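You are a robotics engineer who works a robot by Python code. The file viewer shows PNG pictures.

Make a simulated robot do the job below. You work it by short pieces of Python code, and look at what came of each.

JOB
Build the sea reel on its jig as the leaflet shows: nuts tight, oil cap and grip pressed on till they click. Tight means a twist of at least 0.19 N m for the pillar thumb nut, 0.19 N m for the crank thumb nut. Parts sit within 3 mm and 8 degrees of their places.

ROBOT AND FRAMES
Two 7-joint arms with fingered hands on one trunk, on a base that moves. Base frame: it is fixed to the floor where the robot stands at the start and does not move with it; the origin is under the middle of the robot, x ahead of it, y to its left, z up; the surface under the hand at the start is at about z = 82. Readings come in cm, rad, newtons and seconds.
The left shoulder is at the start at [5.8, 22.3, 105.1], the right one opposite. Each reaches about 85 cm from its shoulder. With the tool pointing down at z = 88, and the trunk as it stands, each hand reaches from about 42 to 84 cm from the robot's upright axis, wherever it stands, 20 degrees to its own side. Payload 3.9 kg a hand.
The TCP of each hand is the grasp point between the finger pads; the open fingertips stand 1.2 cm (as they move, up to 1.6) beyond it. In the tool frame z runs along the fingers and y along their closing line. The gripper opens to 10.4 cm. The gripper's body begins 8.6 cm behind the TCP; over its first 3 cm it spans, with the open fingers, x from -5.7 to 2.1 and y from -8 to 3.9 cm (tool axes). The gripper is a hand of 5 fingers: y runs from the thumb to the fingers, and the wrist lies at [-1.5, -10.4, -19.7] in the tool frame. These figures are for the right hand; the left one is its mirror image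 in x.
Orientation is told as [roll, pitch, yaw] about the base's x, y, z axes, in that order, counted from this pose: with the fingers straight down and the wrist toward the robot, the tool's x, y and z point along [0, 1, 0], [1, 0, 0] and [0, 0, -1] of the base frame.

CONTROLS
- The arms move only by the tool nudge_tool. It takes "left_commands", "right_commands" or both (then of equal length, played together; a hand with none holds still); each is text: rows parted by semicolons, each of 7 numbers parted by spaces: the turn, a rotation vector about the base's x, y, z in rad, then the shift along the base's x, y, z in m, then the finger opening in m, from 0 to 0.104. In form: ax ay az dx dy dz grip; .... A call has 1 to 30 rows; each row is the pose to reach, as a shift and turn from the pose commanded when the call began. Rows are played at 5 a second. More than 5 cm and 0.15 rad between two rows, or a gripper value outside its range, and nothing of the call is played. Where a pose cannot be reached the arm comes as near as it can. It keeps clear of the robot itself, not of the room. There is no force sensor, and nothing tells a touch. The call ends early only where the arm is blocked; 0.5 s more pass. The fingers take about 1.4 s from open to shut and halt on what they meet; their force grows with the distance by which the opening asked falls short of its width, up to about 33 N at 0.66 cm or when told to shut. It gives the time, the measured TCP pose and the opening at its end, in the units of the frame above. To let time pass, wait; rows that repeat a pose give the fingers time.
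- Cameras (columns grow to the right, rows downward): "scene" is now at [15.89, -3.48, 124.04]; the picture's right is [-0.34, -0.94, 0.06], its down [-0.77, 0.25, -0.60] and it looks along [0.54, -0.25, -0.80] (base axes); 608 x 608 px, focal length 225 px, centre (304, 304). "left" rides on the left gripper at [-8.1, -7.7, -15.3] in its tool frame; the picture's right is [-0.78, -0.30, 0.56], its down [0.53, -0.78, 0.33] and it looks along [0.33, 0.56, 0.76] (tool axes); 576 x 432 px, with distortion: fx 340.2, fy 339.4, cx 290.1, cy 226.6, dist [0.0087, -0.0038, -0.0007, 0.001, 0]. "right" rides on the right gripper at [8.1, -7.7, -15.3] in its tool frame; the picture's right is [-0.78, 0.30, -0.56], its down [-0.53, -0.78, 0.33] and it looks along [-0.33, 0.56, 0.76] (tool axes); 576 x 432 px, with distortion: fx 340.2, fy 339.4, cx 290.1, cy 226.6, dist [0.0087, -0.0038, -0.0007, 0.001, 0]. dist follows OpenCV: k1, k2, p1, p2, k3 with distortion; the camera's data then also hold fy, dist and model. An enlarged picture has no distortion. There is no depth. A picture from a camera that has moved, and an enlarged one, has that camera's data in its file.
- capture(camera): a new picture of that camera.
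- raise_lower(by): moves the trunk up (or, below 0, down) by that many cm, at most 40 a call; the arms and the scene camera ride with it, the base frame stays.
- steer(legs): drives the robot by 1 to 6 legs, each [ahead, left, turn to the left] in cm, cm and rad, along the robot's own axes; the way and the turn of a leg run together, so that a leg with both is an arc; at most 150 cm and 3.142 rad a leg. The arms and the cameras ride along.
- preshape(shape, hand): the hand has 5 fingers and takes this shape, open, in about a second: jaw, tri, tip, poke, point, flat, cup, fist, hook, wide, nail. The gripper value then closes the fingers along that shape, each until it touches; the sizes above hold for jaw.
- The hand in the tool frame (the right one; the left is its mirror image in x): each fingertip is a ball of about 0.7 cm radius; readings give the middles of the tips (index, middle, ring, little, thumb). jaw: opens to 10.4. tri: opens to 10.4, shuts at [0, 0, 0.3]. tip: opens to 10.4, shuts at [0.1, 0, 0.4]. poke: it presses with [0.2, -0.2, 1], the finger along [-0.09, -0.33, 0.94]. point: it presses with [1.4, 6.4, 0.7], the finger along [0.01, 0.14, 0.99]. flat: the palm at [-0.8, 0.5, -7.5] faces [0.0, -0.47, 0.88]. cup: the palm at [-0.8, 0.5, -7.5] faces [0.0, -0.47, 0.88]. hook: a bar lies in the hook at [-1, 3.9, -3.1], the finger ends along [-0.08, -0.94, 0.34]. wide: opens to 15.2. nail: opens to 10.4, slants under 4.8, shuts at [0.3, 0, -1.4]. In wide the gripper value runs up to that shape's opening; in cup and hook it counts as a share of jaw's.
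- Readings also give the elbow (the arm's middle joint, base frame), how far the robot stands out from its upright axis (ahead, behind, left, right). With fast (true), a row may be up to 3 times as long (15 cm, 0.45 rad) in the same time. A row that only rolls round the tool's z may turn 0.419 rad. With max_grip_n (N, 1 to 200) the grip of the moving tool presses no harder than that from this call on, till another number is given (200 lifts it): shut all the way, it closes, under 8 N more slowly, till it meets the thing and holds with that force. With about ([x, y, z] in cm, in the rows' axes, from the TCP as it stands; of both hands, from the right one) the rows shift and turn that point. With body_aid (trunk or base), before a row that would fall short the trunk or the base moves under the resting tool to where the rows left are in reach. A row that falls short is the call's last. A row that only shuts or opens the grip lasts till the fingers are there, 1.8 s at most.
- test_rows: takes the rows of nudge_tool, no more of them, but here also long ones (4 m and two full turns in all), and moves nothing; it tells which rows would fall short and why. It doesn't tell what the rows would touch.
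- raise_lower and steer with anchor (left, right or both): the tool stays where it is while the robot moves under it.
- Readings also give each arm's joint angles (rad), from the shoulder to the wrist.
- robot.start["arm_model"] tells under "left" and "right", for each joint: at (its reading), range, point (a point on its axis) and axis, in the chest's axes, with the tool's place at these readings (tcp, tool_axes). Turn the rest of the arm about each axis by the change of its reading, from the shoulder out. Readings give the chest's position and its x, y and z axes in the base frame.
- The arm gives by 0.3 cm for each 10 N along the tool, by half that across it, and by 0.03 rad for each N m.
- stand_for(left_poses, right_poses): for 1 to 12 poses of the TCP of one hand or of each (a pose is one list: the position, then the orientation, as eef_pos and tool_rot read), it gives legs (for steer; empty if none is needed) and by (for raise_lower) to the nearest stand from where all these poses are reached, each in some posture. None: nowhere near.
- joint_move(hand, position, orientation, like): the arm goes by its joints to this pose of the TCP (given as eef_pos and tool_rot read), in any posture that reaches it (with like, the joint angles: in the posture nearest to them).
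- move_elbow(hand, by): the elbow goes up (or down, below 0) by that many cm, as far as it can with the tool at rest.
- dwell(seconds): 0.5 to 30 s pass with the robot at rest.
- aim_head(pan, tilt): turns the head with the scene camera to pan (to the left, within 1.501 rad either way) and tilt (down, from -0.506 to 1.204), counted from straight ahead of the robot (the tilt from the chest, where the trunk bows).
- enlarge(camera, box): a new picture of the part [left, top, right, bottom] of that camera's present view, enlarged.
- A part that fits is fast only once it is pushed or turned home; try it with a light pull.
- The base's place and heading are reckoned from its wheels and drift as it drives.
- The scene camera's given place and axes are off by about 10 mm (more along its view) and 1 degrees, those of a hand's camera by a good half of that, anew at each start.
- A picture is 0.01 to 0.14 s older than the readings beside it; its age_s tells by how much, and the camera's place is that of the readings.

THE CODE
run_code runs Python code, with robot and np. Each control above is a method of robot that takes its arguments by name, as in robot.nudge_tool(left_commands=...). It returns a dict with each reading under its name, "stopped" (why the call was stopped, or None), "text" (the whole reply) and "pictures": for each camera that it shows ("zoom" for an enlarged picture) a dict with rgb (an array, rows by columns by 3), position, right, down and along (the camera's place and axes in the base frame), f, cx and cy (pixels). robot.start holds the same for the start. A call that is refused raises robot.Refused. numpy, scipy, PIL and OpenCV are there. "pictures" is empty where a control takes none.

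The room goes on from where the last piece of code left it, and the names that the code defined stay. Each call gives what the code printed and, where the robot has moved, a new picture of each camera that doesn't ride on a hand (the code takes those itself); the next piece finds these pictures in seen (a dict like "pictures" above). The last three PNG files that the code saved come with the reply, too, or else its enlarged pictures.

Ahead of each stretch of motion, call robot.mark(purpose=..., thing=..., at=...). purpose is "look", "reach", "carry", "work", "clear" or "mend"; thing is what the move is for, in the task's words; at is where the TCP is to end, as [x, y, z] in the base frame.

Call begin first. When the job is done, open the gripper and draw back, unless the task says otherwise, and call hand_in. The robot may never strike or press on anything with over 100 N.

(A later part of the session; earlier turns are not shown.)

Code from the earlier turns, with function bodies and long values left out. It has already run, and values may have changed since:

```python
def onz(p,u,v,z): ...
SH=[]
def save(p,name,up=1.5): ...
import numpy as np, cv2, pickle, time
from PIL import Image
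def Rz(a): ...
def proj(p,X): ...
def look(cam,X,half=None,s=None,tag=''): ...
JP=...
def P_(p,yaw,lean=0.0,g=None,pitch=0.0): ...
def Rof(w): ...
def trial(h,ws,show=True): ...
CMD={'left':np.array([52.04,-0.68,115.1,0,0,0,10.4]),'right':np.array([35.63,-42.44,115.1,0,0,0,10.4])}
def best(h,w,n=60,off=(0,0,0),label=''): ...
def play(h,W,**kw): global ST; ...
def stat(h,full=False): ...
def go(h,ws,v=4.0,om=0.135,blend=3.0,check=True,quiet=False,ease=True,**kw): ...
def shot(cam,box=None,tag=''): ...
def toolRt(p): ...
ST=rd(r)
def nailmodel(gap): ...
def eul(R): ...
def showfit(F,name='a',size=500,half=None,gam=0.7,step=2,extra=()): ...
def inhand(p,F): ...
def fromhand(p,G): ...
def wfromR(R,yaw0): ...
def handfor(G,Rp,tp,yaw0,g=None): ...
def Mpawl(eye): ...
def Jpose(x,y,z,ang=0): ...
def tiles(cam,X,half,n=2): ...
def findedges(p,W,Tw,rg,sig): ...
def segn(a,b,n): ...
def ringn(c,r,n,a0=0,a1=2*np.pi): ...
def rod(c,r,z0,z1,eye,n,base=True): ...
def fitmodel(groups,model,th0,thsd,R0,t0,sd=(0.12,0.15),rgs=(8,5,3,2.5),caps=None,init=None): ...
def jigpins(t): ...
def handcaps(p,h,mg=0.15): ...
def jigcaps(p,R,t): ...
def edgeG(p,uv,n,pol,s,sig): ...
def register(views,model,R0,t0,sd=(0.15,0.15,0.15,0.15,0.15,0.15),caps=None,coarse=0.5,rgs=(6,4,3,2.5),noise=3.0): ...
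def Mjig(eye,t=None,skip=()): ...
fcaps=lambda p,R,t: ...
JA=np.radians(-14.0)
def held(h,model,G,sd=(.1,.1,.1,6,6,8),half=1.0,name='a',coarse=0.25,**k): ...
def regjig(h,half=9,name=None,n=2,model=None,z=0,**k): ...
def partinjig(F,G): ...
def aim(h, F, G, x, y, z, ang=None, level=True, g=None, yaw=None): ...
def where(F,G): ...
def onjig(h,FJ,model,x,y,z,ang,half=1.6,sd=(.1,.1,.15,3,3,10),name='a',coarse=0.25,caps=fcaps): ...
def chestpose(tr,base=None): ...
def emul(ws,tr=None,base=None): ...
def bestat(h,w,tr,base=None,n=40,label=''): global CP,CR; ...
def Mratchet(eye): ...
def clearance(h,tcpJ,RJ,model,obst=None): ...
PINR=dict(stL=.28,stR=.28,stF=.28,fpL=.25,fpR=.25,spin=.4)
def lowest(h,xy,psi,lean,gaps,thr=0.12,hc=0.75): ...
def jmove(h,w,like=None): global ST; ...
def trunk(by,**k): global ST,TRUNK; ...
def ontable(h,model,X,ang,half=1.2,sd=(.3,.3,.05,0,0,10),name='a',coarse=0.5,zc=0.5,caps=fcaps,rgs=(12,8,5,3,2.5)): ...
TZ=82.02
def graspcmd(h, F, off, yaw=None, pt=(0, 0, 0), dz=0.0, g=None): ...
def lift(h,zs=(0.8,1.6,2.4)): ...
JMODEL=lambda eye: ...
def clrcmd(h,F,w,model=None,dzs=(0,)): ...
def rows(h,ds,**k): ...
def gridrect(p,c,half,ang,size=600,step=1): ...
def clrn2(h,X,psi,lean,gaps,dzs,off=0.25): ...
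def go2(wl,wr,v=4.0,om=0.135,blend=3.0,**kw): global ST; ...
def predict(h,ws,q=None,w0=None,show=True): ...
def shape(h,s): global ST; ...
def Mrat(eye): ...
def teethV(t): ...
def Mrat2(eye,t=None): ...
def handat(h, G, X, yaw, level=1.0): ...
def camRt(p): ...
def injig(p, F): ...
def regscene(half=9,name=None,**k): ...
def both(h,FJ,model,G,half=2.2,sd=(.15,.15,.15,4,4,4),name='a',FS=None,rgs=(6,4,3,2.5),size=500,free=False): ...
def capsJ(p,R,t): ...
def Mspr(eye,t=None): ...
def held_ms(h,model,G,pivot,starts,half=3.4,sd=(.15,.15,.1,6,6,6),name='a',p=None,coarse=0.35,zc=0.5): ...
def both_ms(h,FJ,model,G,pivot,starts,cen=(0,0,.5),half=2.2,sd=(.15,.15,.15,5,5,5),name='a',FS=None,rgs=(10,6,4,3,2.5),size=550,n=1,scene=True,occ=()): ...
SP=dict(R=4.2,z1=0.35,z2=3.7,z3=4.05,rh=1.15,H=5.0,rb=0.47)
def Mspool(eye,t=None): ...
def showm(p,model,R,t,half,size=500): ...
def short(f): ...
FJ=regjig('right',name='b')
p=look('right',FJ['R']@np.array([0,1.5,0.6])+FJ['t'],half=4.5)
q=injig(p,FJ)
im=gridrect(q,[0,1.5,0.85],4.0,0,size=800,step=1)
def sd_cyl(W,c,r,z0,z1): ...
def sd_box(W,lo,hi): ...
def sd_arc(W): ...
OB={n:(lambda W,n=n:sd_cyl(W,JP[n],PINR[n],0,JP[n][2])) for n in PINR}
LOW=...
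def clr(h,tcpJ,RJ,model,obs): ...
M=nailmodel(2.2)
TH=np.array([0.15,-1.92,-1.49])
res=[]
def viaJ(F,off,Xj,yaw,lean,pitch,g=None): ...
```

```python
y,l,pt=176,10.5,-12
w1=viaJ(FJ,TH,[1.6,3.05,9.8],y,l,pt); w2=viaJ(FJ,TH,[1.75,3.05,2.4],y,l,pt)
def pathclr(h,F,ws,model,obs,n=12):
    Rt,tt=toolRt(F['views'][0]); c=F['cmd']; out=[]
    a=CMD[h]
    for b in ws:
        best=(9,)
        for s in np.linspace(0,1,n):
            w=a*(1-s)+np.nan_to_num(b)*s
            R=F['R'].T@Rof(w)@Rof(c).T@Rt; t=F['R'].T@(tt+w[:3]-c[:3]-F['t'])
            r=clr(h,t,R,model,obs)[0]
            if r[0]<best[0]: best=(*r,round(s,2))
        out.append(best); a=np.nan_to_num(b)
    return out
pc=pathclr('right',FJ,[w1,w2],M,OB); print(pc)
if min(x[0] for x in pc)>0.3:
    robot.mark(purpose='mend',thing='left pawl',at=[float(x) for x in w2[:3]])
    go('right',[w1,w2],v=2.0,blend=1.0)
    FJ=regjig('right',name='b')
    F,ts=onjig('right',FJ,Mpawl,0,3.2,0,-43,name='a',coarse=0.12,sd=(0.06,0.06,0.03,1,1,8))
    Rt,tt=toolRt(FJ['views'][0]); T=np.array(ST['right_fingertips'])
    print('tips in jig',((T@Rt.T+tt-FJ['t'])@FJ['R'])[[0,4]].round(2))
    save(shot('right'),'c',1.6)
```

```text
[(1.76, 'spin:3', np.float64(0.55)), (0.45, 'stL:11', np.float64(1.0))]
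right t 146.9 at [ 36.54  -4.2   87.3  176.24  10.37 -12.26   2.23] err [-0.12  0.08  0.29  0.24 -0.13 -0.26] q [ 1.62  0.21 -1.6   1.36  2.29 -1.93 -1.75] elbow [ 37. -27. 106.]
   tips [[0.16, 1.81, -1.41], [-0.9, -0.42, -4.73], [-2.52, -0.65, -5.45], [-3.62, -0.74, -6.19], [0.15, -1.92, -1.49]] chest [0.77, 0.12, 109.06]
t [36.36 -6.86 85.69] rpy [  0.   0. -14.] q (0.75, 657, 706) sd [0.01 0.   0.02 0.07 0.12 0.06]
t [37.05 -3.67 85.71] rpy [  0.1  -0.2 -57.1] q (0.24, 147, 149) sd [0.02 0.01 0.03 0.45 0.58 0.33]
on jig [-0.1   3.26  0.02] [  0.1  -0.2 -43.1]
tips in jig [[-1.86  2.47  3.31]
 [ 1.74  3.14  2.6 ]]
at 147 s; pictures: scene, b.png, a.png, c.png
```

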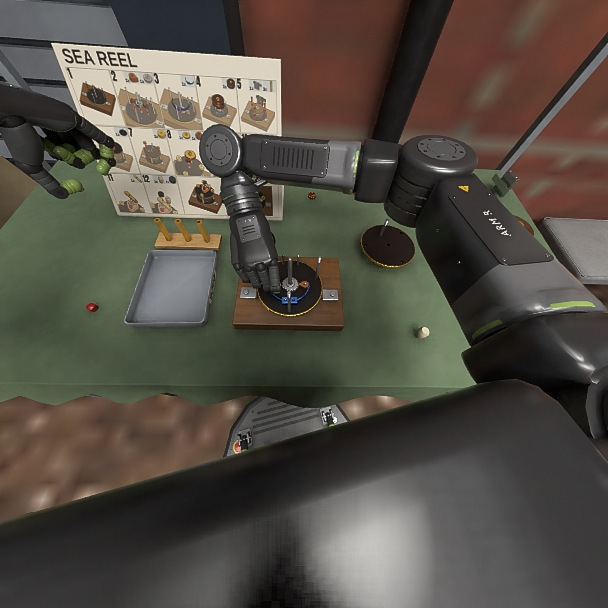

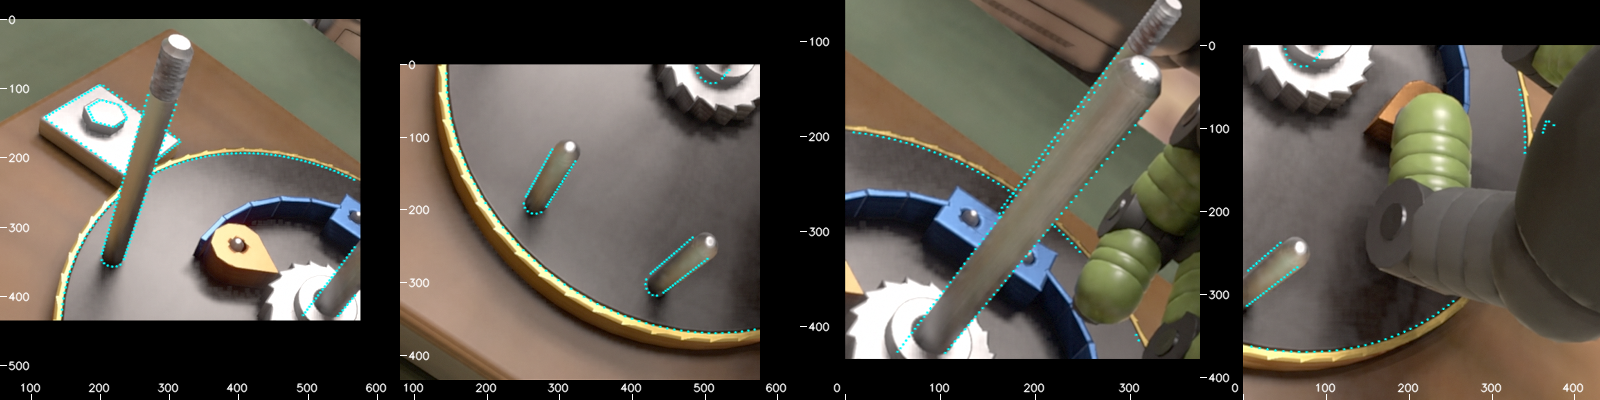

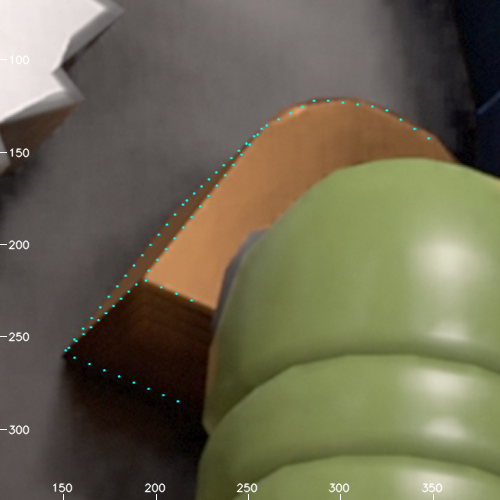

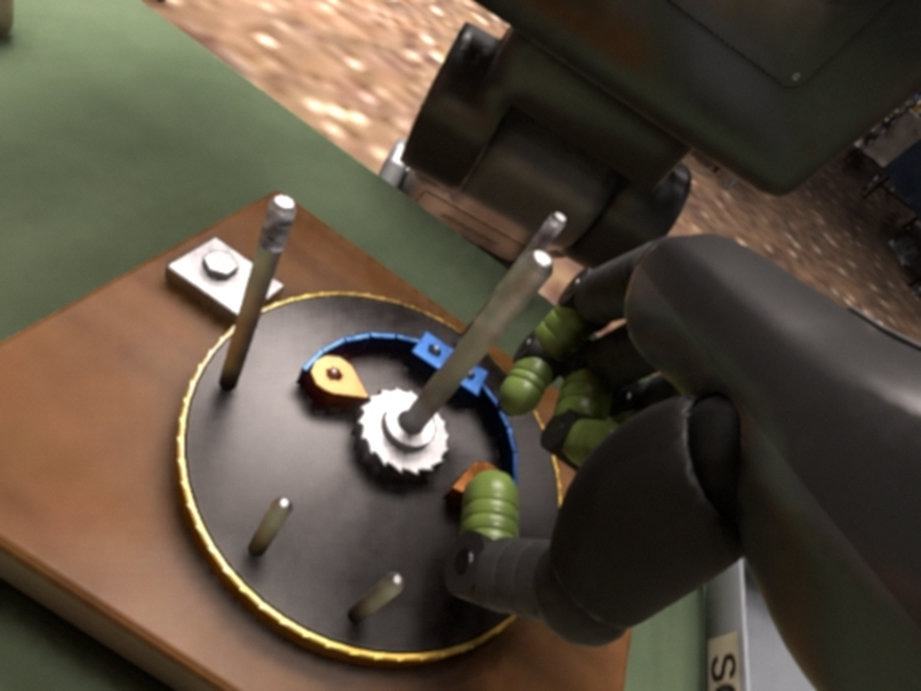

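```python
y,l,pt=CMD['right'][3:6]
wa=viaJ(FJ,TH,[1.72,3.08,1.0],y,l,pt); wb=viaJ(FJ,TH,[1.24,2.60,1.0],y,l,pt)
robot.mark(purpose='mend',thing='left pawl',at=[float(x) for x in wb[:3]])
c=CMD['right'].copy()
W=[c+(np.nan_to_num(wa)-c)*s for s in (0.45,0.8,1.0)]+[np.nan_to_num(wa+(wb-wa)*s) for s in (0.25,0.5,0.75,1.0)]
for w in W: w[6]=2.2
play('right',{'right':W}) if False else None
print(short(play)[:80]); print(short(rows)[-200:])
```

```text
range + NULL 0 len + NULL W call1 30 call3 get_iter for_iter =>k; W, k k 30 + bi
se W -1 [] 6 [] x 6 store_subscr W .append + NULL|self x call1 pop_top jump_backward end_for pop_top play + NULL h, W L2 build_map k dict_merge call_function_ex =>r; stat + NULL h call1 pop_top r RET;
at 147 s; pictures: none, as the robot has not moved
```

```python
play('right',W); stat('right')
def pawlcheck(a0):
    global FJ
    FJ=regjig('right')
    best=None
    for a in a0:
        F,ts=onjig('right',FJ,Mpawl,-0.05,3.2,0,a,name='a',coarse=0.12,sd=(0.06,0.06,0.03,1,1,10))
    Rt,tt=toolRt(FJ['views'][0]); T=np.array(ST['right_fingertips'])
    print('tips in jig',((T@Rt.T+tt-FJ['t'])@FJ['R'])[[0,4]].round(2))
    p=look('right',FJ['R']@np.array([0,1.5,0.6])+FJ['t'],half=3.5)
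    Image.fromarray(gridrect(injig(p,FJ),[0,1.5,0.85],3.0,0,size=700,step=1)).save('c.png')
pawlcheck([-65,-80])
```

```text
right t 148.7 at [ 35.9   -4.67  85.7  176.24  10.31 -12.2    2.23] err [-0.14  0.01  0.29  0.24 -0.19 -0.2 ] q [ 1.61  0.23 -1.63  1.4   2.28 -1.89 -1.76] elbow [ 37. -28. 105.]
t [36.3  -6.92 85.74] rpy [  0.1   0.  -13.8] q (0.27, 657, 666) sd [0.01 0.   0.01 0.06 0.09 0.05]
t [36.96 -3.78 85.77] rpy [ -0.2   0.  -78. ] q (0.65, 124, 141) sd [0.02 0.02 0.03 0.71 0.59 1.78]
on jig [-0.11  3.2   0.02] [ -0.3  -0.1 -64.2]
t [36.96 -3.78 85.77] rpy [ -0.2  -0.  -93.4] q (0.48, 174, 174) sd [0.02 0.02 0.02 0.53 0.56 0.51]
on jig [-0.11  3.2   0.02] [ -0.1  -0.1 -79.6]
tips in jig [[-2.37  1.86  1.6 ]
 [ 1.3   2.45  0.92]]
at 149 s; pictures: scene, a.png, c.png
```

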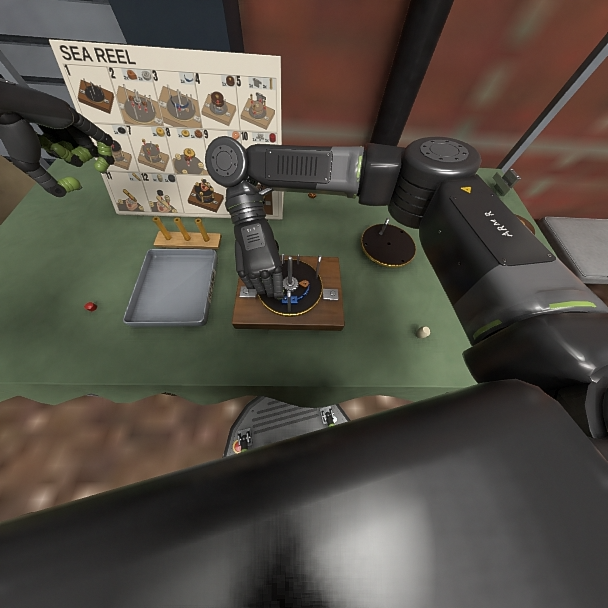

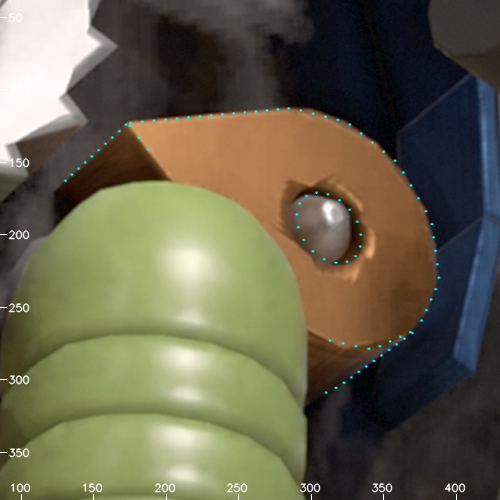

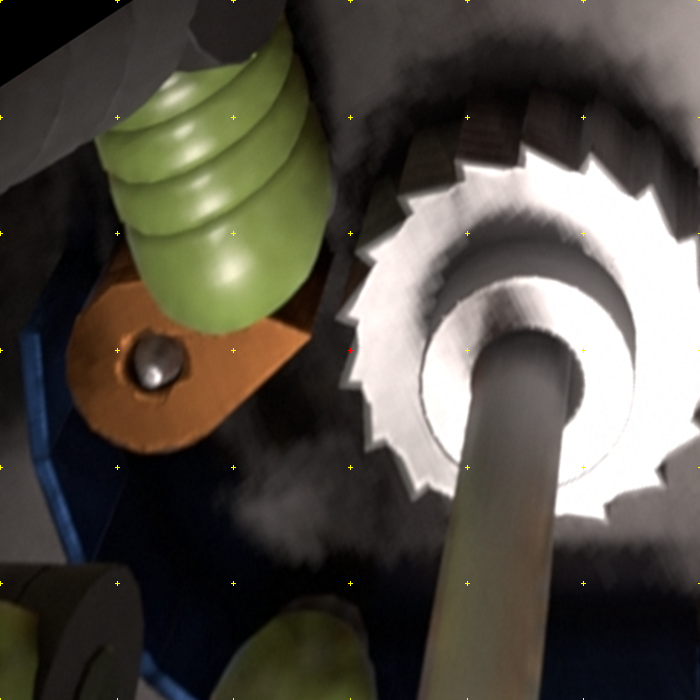

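```python
def dJ(v): return Rz(JA)@np.array(v,float)
d=dJ([-0.095,-0.155,0])
rows('right',[(*(d*0.5),),(*d,)])
pawlcheck([-88])
```

```text
right t 149.4 at [ 35.89  -4.72  85.65 176.24  10.31 -12.2    2.22] err [-0.02  0.09  0.24  0.24 -0.19 -0.2 ] q [ 1.61  0.23 -1.63  1.4   2.28 -1.89 -1.76] elbow [ 37. -28. 106.]
t [36.38 -6.9  85.77] rpy [  0.1   0.  -13.8] q (0.26, 661, 673) sd [0.01 0.   0.01 0.06 0.09 0.05]
t [37.04 -3.76 85.8 ] rpy [  -0.4   -0.1 -107.4] q (0.27, 155, 157) sd [0.02 0.02 0.02 0.63 0.62 0.74]
on jig [-0.1   3.21  0.02] [ -0.4  -0.2 -93.6]
tips in jig [[-2.46  1.79  1.55]
 [ 1.13  2.32  0.96]]
at 149 s; pictures: scene, a.png, c.png
```

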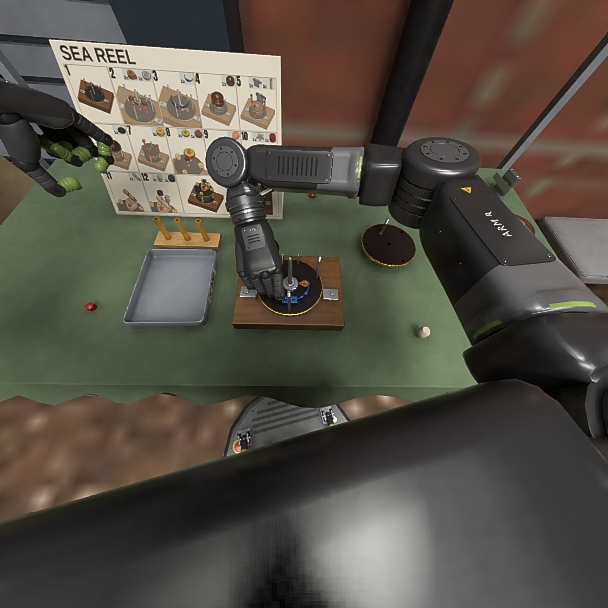

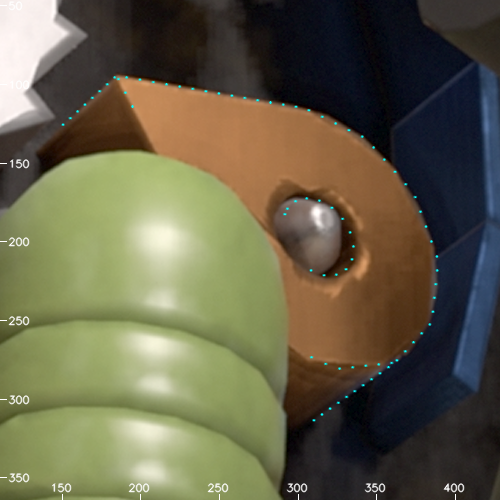

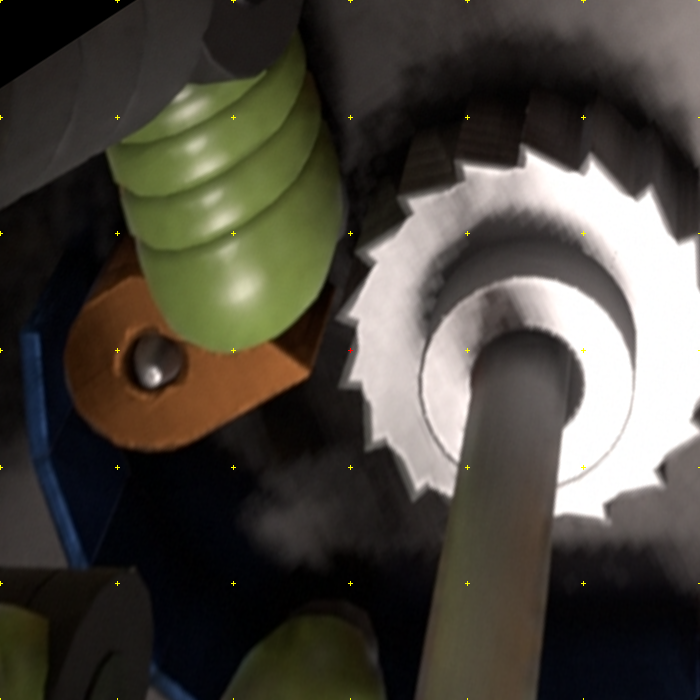

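```python
t_=dJ([0.52,0.85,0])*0.06; r_=dJ([0.9,-0.2,0])*0.3
robot.mark(purpose='clear',thing='left pawl',at=[float(x) for x in CMD['right'][:3]+t_+r_+[0,0,3]])
rows('right',[(*t_,),(*(t_+r_),),(*(t_+r_+dJ([0.05,0.2,1.2])),),(*(t_+r_+dJ([0.15,0.55,3.5])),)])
pawlcheck([-90])
F,ts=onjig('right',FJ,Mpawl,0,-3.11,0,90,name='b',coarse=0.12,sd=(0.06,0.06,0.03,1,1,10))
```

```text
right t 150.8 at [ 36.24  -4.31  89.19 176.24  10.31 -12.2    2.23] err [-0.24  0.08  0.28  0.24 -0.19 -0.2 ] q [ 1.67  0.22 -1.61  1.39  2.34 -1.93 -1.73] elbow [ 37. -28. 107.]
t [36.38 -6.91 85.81] rpy [  0.    0.  -13.8] q (0.25, 705, 718) sd [0.01 0.   0.01 0.05 0.1  0.05]
t [37.08 -3.78 85.82] rpy [   0.3    0.2 -105.8] q (0.39, 147, 148) sd [0.02 0.01 0.03 0.64 0.63 0.67]
on jig [-0.07  3.21  0.01] [  0.4   0.2 -92. ]
tips in jig [[-2.12  2.31  5.06]
 [ 1.51  2.94  4.4 ]]
t [35.6  -9.89 85.82] rpy [-0.8  0.4 77.3] q (0.6, 260, 271) sd [0.02 0.01 0.02 0.51 0.45 0.53]
on jig [-0.05 -3.08  0.01] [-0.8  0.4 91.1]
at 151 s; pictures: scene, a.png, c.png, b.png
```

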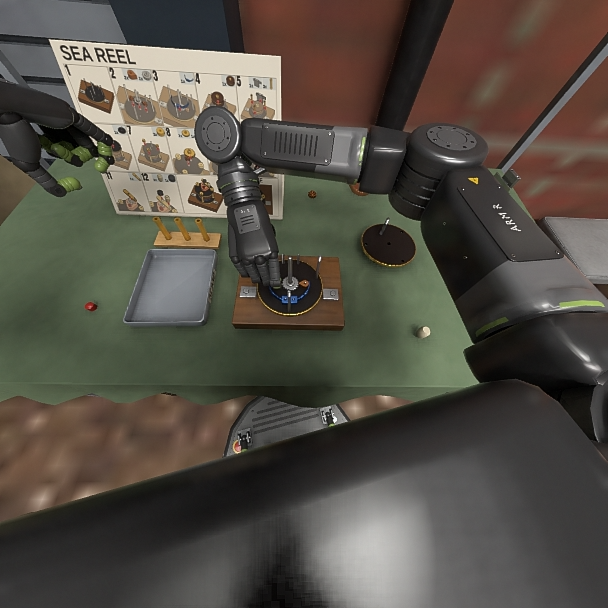

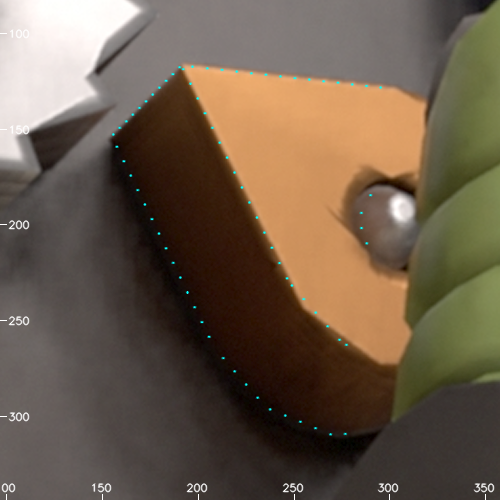

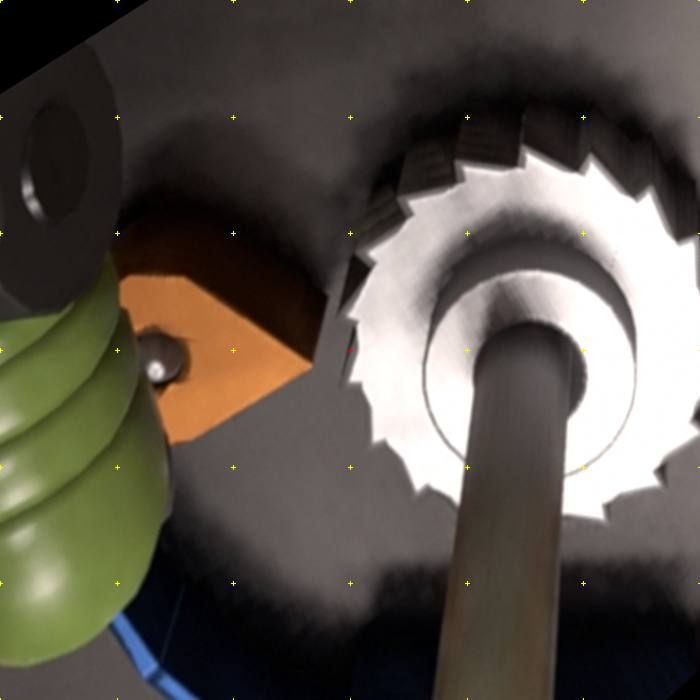

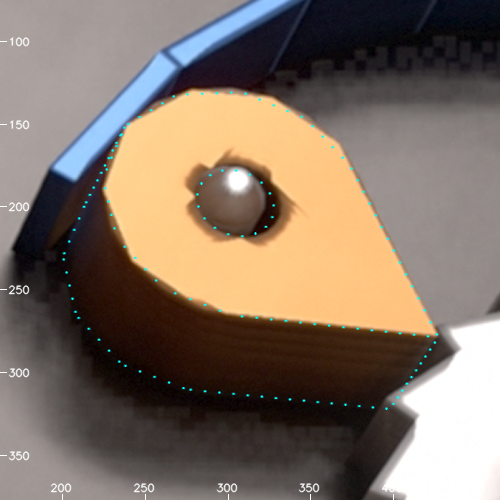

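```python
for p in SH[:70]:
    print(p['id'],p['cam'],p['tag'],None if p['box'] is None else [int(x) for x in p['box']],round(p['st']['time_s'],1), p['rgb'].shape[:2])
print(SP)
X=np.array([42.2,-69.1,85])
for p in SH:
    uv=proj(p,X[None])[0]; H,Wd=p['rgb'].shape[:2]
    d=(X-np.array(p['position']))@np.array(p['along'])
    if d>0 and 30<uv[0]<Wd-30 and 30<uv[1]<H-30: print('spool in',p['id'],p['cam'],round(p['f']/d,1),'px/cm',round(p['st']['time_s'],1),uv.round())
```

```text
0 scene start [216, 284, 318, 386] 0.0 (608, 608)
1 scene start [316, 229, 418, 331] 0.0 (608, 608)
2 scene start [259, 179, 361, 281] 0.0 (608, 608)
3 scene start [384, 269, 486, 371] 0.0 (608, 608)
4 scene start [389, 189, 491, 291] 0.0 (608, 608)
5 scene start [459, 299, 561, 401] 0.0 (608, 608)
6 scene start [1, 294, 103, 396] 0.0 (608, 608)
7 scene start [99, 239, 201, 341] 0.0 (608, 608)
8 scene start [174, 239, 276, 341] 0.0 (608, 608)
9 scene start [202, 270, 332, 400] 0.0 (608, 608)
10 scene  None 0.0 (608, 608)
11 left  None 0.0 (432, 576)
12 right  None 0.0 (432, 576)
13 scene  None 1.5 (608, 608)
14 scene jig [357, 287, 467, 397] 1.5 (608, 608)
15 scene ratchet [189, 211, 291, 313] 1.5 (608, 608)
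16 scene pillars [284, 211, 386, 313] 1.5 (608, 608)
17 scene pinion [449, 211, 551, 313] 1.5 (608, 608)
18 scene plate [506, 309, 608, 411] 1.5 (608, 608)
19 scene  None 3.3 (608, 608)
20 scene plate [196, 232, 276, 312] 3.3 (608, 608)
21 scene far [225, 150, 355, 280] 3.3 (608, 608)
22 scene near [285, 225, 415, 355] 3.3 (608, 608)
23 scene jig [75, 305, 205, 435] 3.3 (608, 608)
24 scene cover [99, 187, 201, 289] 3.3 (608, 608)
25 scene hand [259, 49, 361, 151] 3.3 (608, 608)
26 right hand [170, 212, 430, 407] 3.3 (435, 576)
27 right plate [52, 182, 203, 295] 3.3 (435, 576)
28 right cover [165, 100, 261, 172] 3.3 (435, 576)
29 right pinion [95, 41, 191, 113] 3.3 (435, 576)
30 right nut [191, 235, 287, 307] 3.3 (435, 576)
31 right spring [155, 315, 251, 387] 3.3 (435, 576)
32 right pawlA [3, 356, 103, 432] 3.3 (435, 576)
33 right star [282, 227, 378, 299] 3.3 (435, 576)
34 left jig [419, 314, 576, 432] 3.3 (435, 576)
35 left pinion [442, 99, 559, 187] 3.3 (435, 576)
36 left nut [353, 267, 472, 356] 3.3 (435, 576)
37 left pil [266, 314, 382, 401] 3.3 (435, 576)
38 left ratchet [168, 360, 264, 432] 3.3 (435, 576)
39 left leaf [307, 197, 423, 283] 3.3 (435, 576)
40 left leaf2 [237, 156, 364, 251] 3.3 (435, 576)
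41 right tip [258, 170, 354, 242] 3.3 (435, 576)
42 right tip [188, 344, 305, 432] 3.3 (435, 576)
43 left tip [226, 170, 322, 242] 3.3 (435, 576)
44 left tip [276, 342, 396, 432] 3.3 (435, 576)
45 left  [351, 214, 447, 286] 3.3 (435, 576)
46 scene hand [245, 0, 415, 170] 4.2 (608, 608)
47 right  None 4.2 (432, 576)
48 scene hand [265, 44, 367, 146] 4.2 (608, 608)
49 right hand [275, 196, 445, 323] 4.2 (435, 576)
50 right hand [205, 304, 375, 432] 4.2 (435, 576)
51 scene  [270, 113, 371, 215] 16.1 (608, 608)
52 right  None 16.1 (432, 576)
53 right  [224, 189, 445, 355] 16.1 (435, 576)
54 right  [3, 258, 99, 330] 16.1 (435, 576)
55 right  [158, 336, 254, 408] 16.1 (435, 576)
56 right  [232, 308, 328, 380] 16.1 (435, 576)
57 right  [185, 196, 281, 268] 16.1 (435, 576)
58 right  [183, 154, 279, 226] 16.1 (435, 576)
59 right  [211, 230, 307, 302] 16.1 (435, 576)
60 right  [229, 180, 325, 252] 16.1 (435, 576)
61 right  [271, 118, 367, 190] 16.1 (435, 576)
62 right  [142, 0, 238, 72] 16.1 (435, 576)
63 right  None 19.2 (432, 576)
64 right  [163, 251, 259, 323] 19.2 (435, 576)
65 right  [413, 338, 509, 410] 19.2 (435, 576)
66 right  [416, 267, 512, 339] 19.2 (435, 576)
67 right  [359, 311, 455, 383] 19.2 (435, 576)
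68 right  [365, 279, 461, 351] 19.2 (435, 576)
69 right  [164, 249, 260, 321] 19.2 (435, 576)
{'R': 4.2, 'z1': 0.35, 'z2': 3.7, 'z3': 4.05, 'rh': 1.15, 'H': 5.0, 'rb': 0.47}
spool in 4 scene 21.6 px/cm 0.0 [554. 405.]
spool in 10 scene 3.6 px/cm 0.0 [482. 257.]
spool in 12 right 6.3 px/cm 0.0 [331. 368.]
spool in 19 scene 3.1 px/cm 3.3 [323. 218.]
spool in 21 scene 14.3 px/cm 3.3 [456. 320.]
spool in 26 right 14.0 px/cm 3.3 [358. 345.]
spool in 47 right 6.3 px/cm 4.2 [332. 368.]
spool in 50 right 21.4 px/cm 4.2 [429. 216.]
spool in 265 scene 22.9 px/cm 145.1 [317. 293.]
spool in 268 scene 3.8 px/cm 145.1 [515. 227.]
at 151 s; pictures: none, as the robot has not moved
```

```python
def im(i,s=1.0,gam=1.0):
    a=SH[i]['rgb'].astype(np.float32)/255
    a=(a**gam*255).astype(np.uint8)
    return cv2.resize(a,None,fx=s,fy=s,interpolation=cv2.INTER_CUBIC)
def grid(ims,nc,name):
    h=max(i.shape[0] for i in ims); w=max(i.shape[1] for i in ims); nr=(len(ims)+nc-1)//nc
    G=np.zeros((nr*h,nc*w,3),np.uint8)
    for k,i in enumerate(ims): G[k//nc*h:k//nc*h+i.shape[0],k%nc*w:k%nc*w+i.shape[1]]=i
    Image.fromarray(G).save(name+'.png')
grid([im(21,1.3),im(22,1.3)],2,'a')
grid([im(26,1.4),im(50,1.4),im(33,1.4),im(27,1.4)],2,'b')
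grid([im(39,1.4),im(40,1.4),im(45,1.4),im(19,1.0)],2,'c')
```

```text
at 151 s; pictures: a.png, b.png, c.png
```

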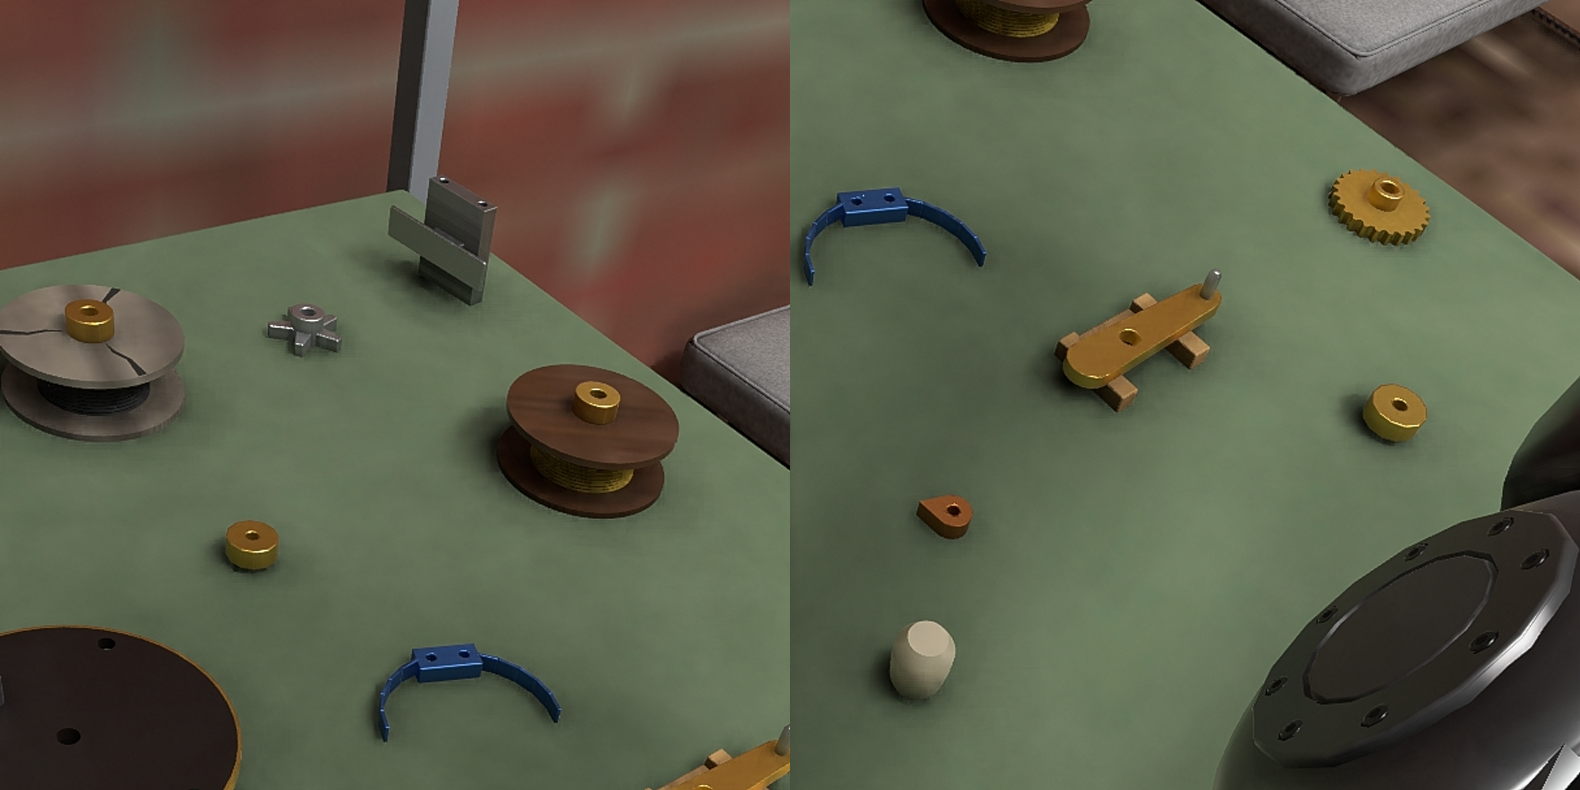

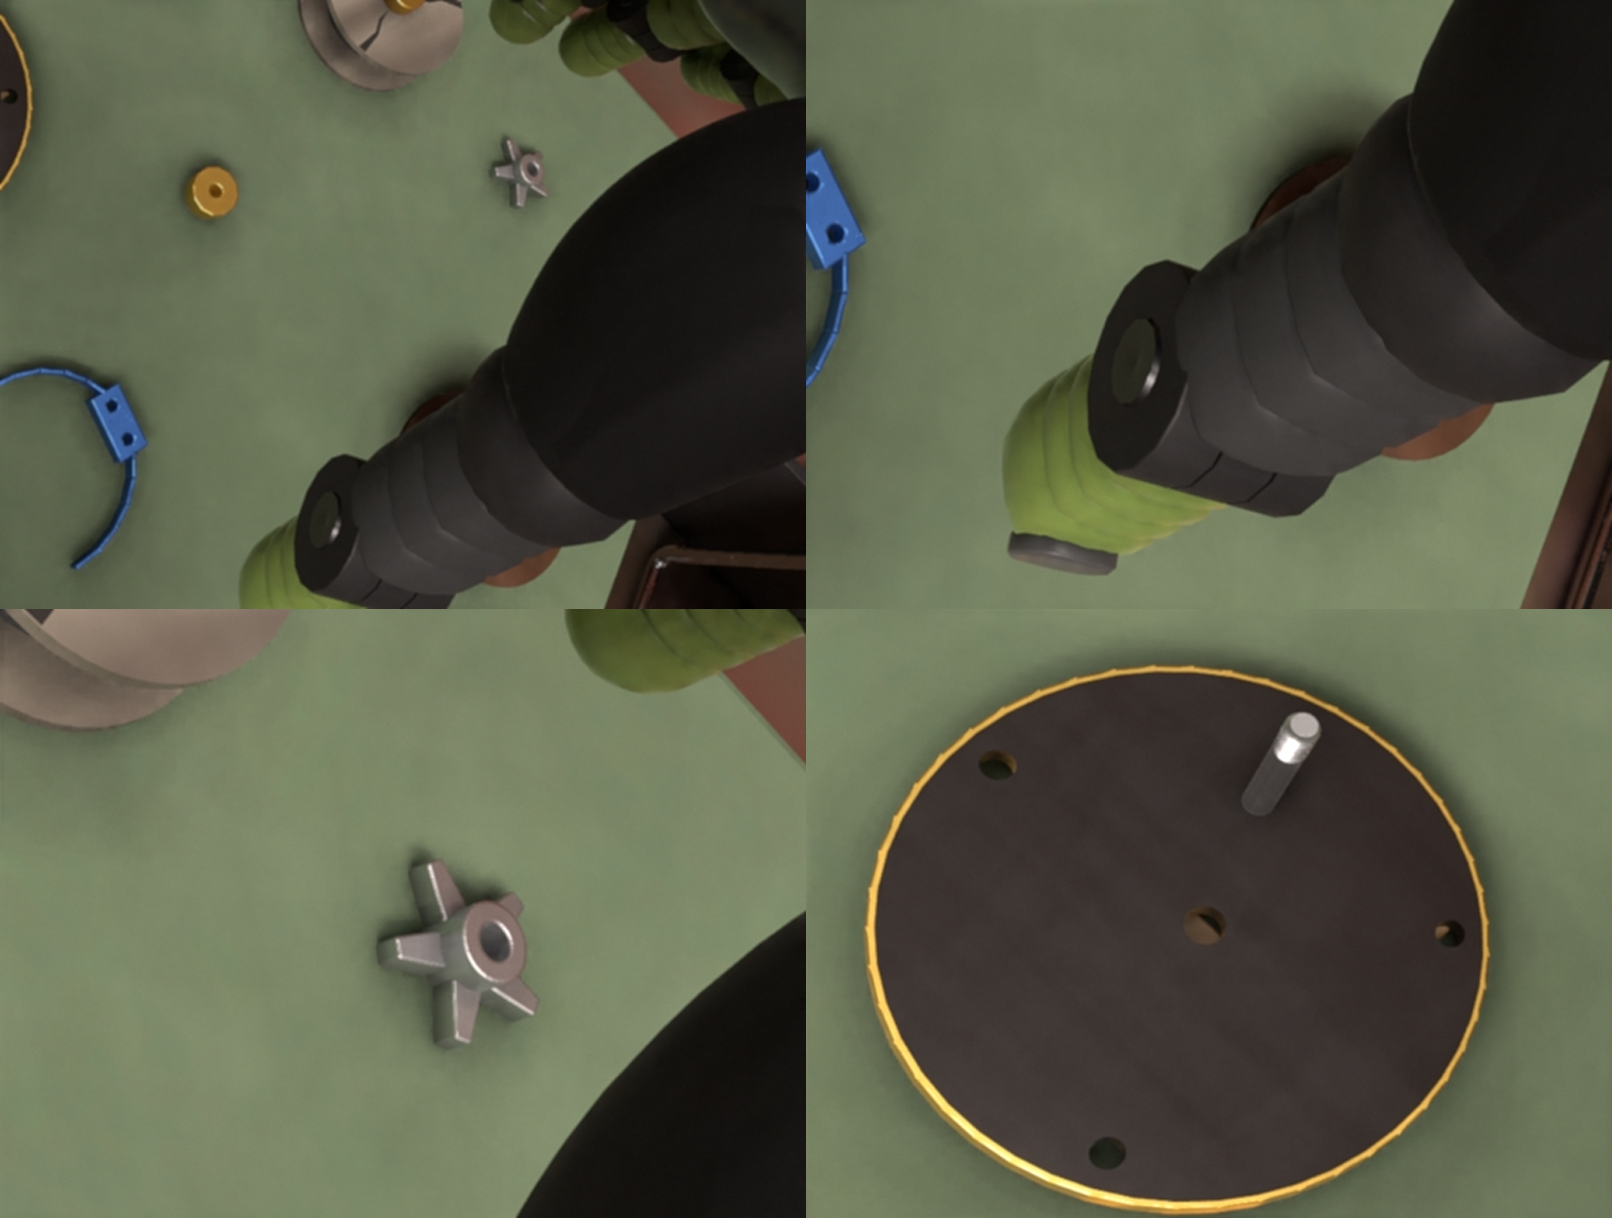

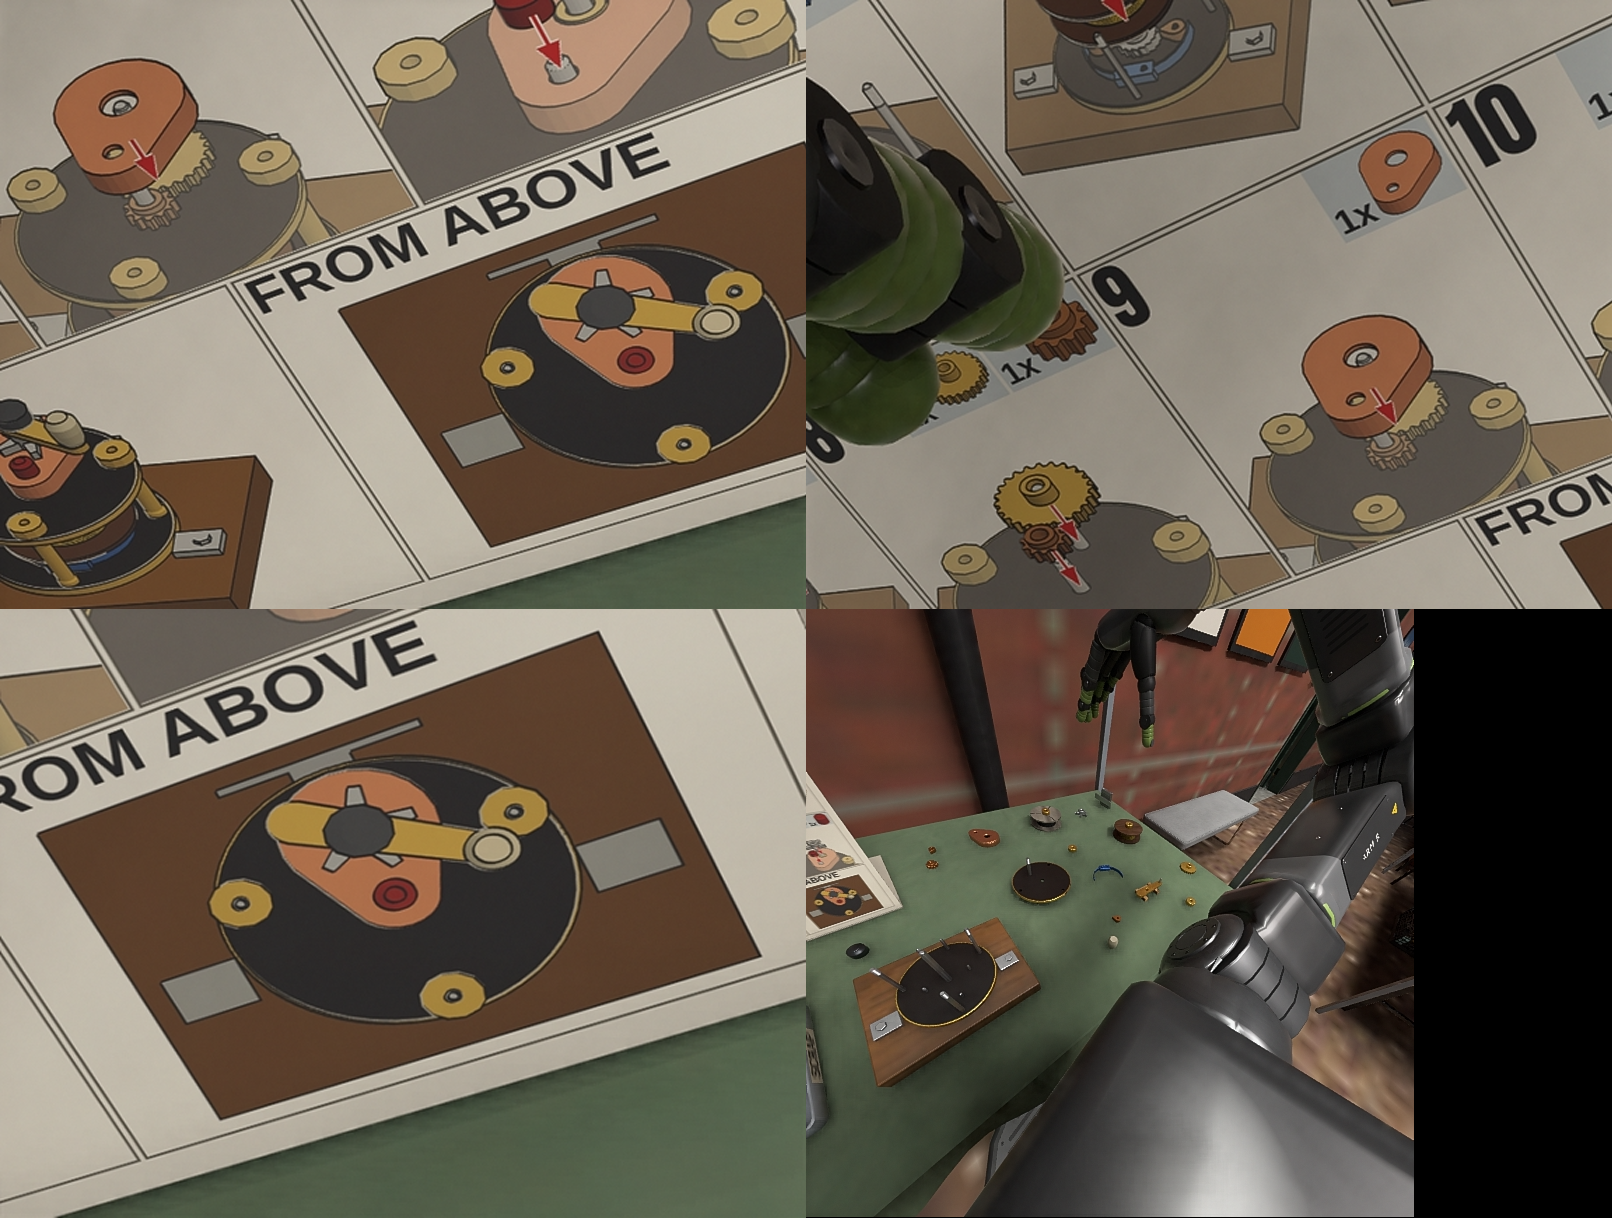

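```python
print(ST['stands out'],ST['trunk travel left (down, up)'],ST['robot x, y, heading'],ST['chest position'],ST['chest axes'],ST['head pan, tilt'])
p=shot('scene'); 
for u,v in ((5,385),(150,386),(300,388),(450,387),(470,386)): print(onz(p,u,v,TZ).round(1))
p19=SH[19]
for u,v in ((545,400),(606,362),(575,255),(600,300),(330,600),(270,470)): print('floor',u,v,onz(p19,u,v,0).round(0))
grid([im(19,1.4,0.6),cv2.resize(shot('right')['rgb'],None,fx=1.4,fy=1.4)],2,'a')
grid([im(10,1.3,0.8),im(13,1.3,0.8)],2,'b')
print(short(best)[:900]); print(short(chestpose))
```

```text
[56.6, 41.3, 54.0, 33.7] [-20.5, 18.6] [0.57, -0.1, 0.0] [0.95, 0.17, 108.73] [[0.9918, -0.0001, -0.128], [0.0, 1.0, -0.0012], [0.128, 0.0012, 0.9918]] [-0.251, 0.974]
[29.2 44.9 82. ]
[23.3 21.5 82. ]
[16.8 -4.3 82. ]
[ 10.2 -32.1  82. ]
[  9.5 -36.   82. ]
floor 545 400 [-105. -143.    0.]
floor 606 362 [-150. -215.    0.]
floor 575 255 [-147. -393.    0.]
floor 600 300 [-160. -309.    0.]
floor 330 600 [-30.   2.   0.]
floor 270 470 [ 11. -13.   0.]
sols + NULL h, w n, off call4 =>S; build_map =>G; S get_iter for_iter unpack_sequence =>m, q; =>e; q 1 [] np .pi 2 / bool(>) if_false 'A' jump_forward 'B' q 5 [] 0 bool(>) if_false '+' jump_forward '-' + =>k; k, G contains_op if_true m, G k [] 0 [] bool(>) if_true jump_backward m, q e L3 G, k store_subscr jump_backward end_for pop_top print + NULL label, w None 5 binary_slice .round + NULL|self 0 call1 call2 pop_top sorted + NULL G call1 get_iter for_iter =>k; print + NULL '    ' k round + NULL G, k [] 0 [] 2 call2 G, k [] 1 [] .round + NULL|self 2 call1 G, k [] 2 [] .round + NULL|self 0 call1 call5 pop_top jump_backward end_for pop_top return_const None
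base if_not_none ST 'robot x, y, heading' [] jump_forward base =>base; tr 14.0 / =>f; 0.168 -0.1446 min + NULL f 1.15 call2 * + =>pit; np .array + NULL|self 1.39 -4.24 min + NULL f 1.15 call2 * + -0.12 105.75 14.3 f * + L3 call1 =>p; Rz + NULL base 2 [] call1 =>Q; Q Rot .from_rotvec + NULL|self 0 pit 0 L3 call1 .as_matrix + NULL|self call0 @ Q, p @ np .r_ base None 2 binary_slice 0 L2 [] + L2 RET;
at 151 s; pictures: a.png, b.png
```

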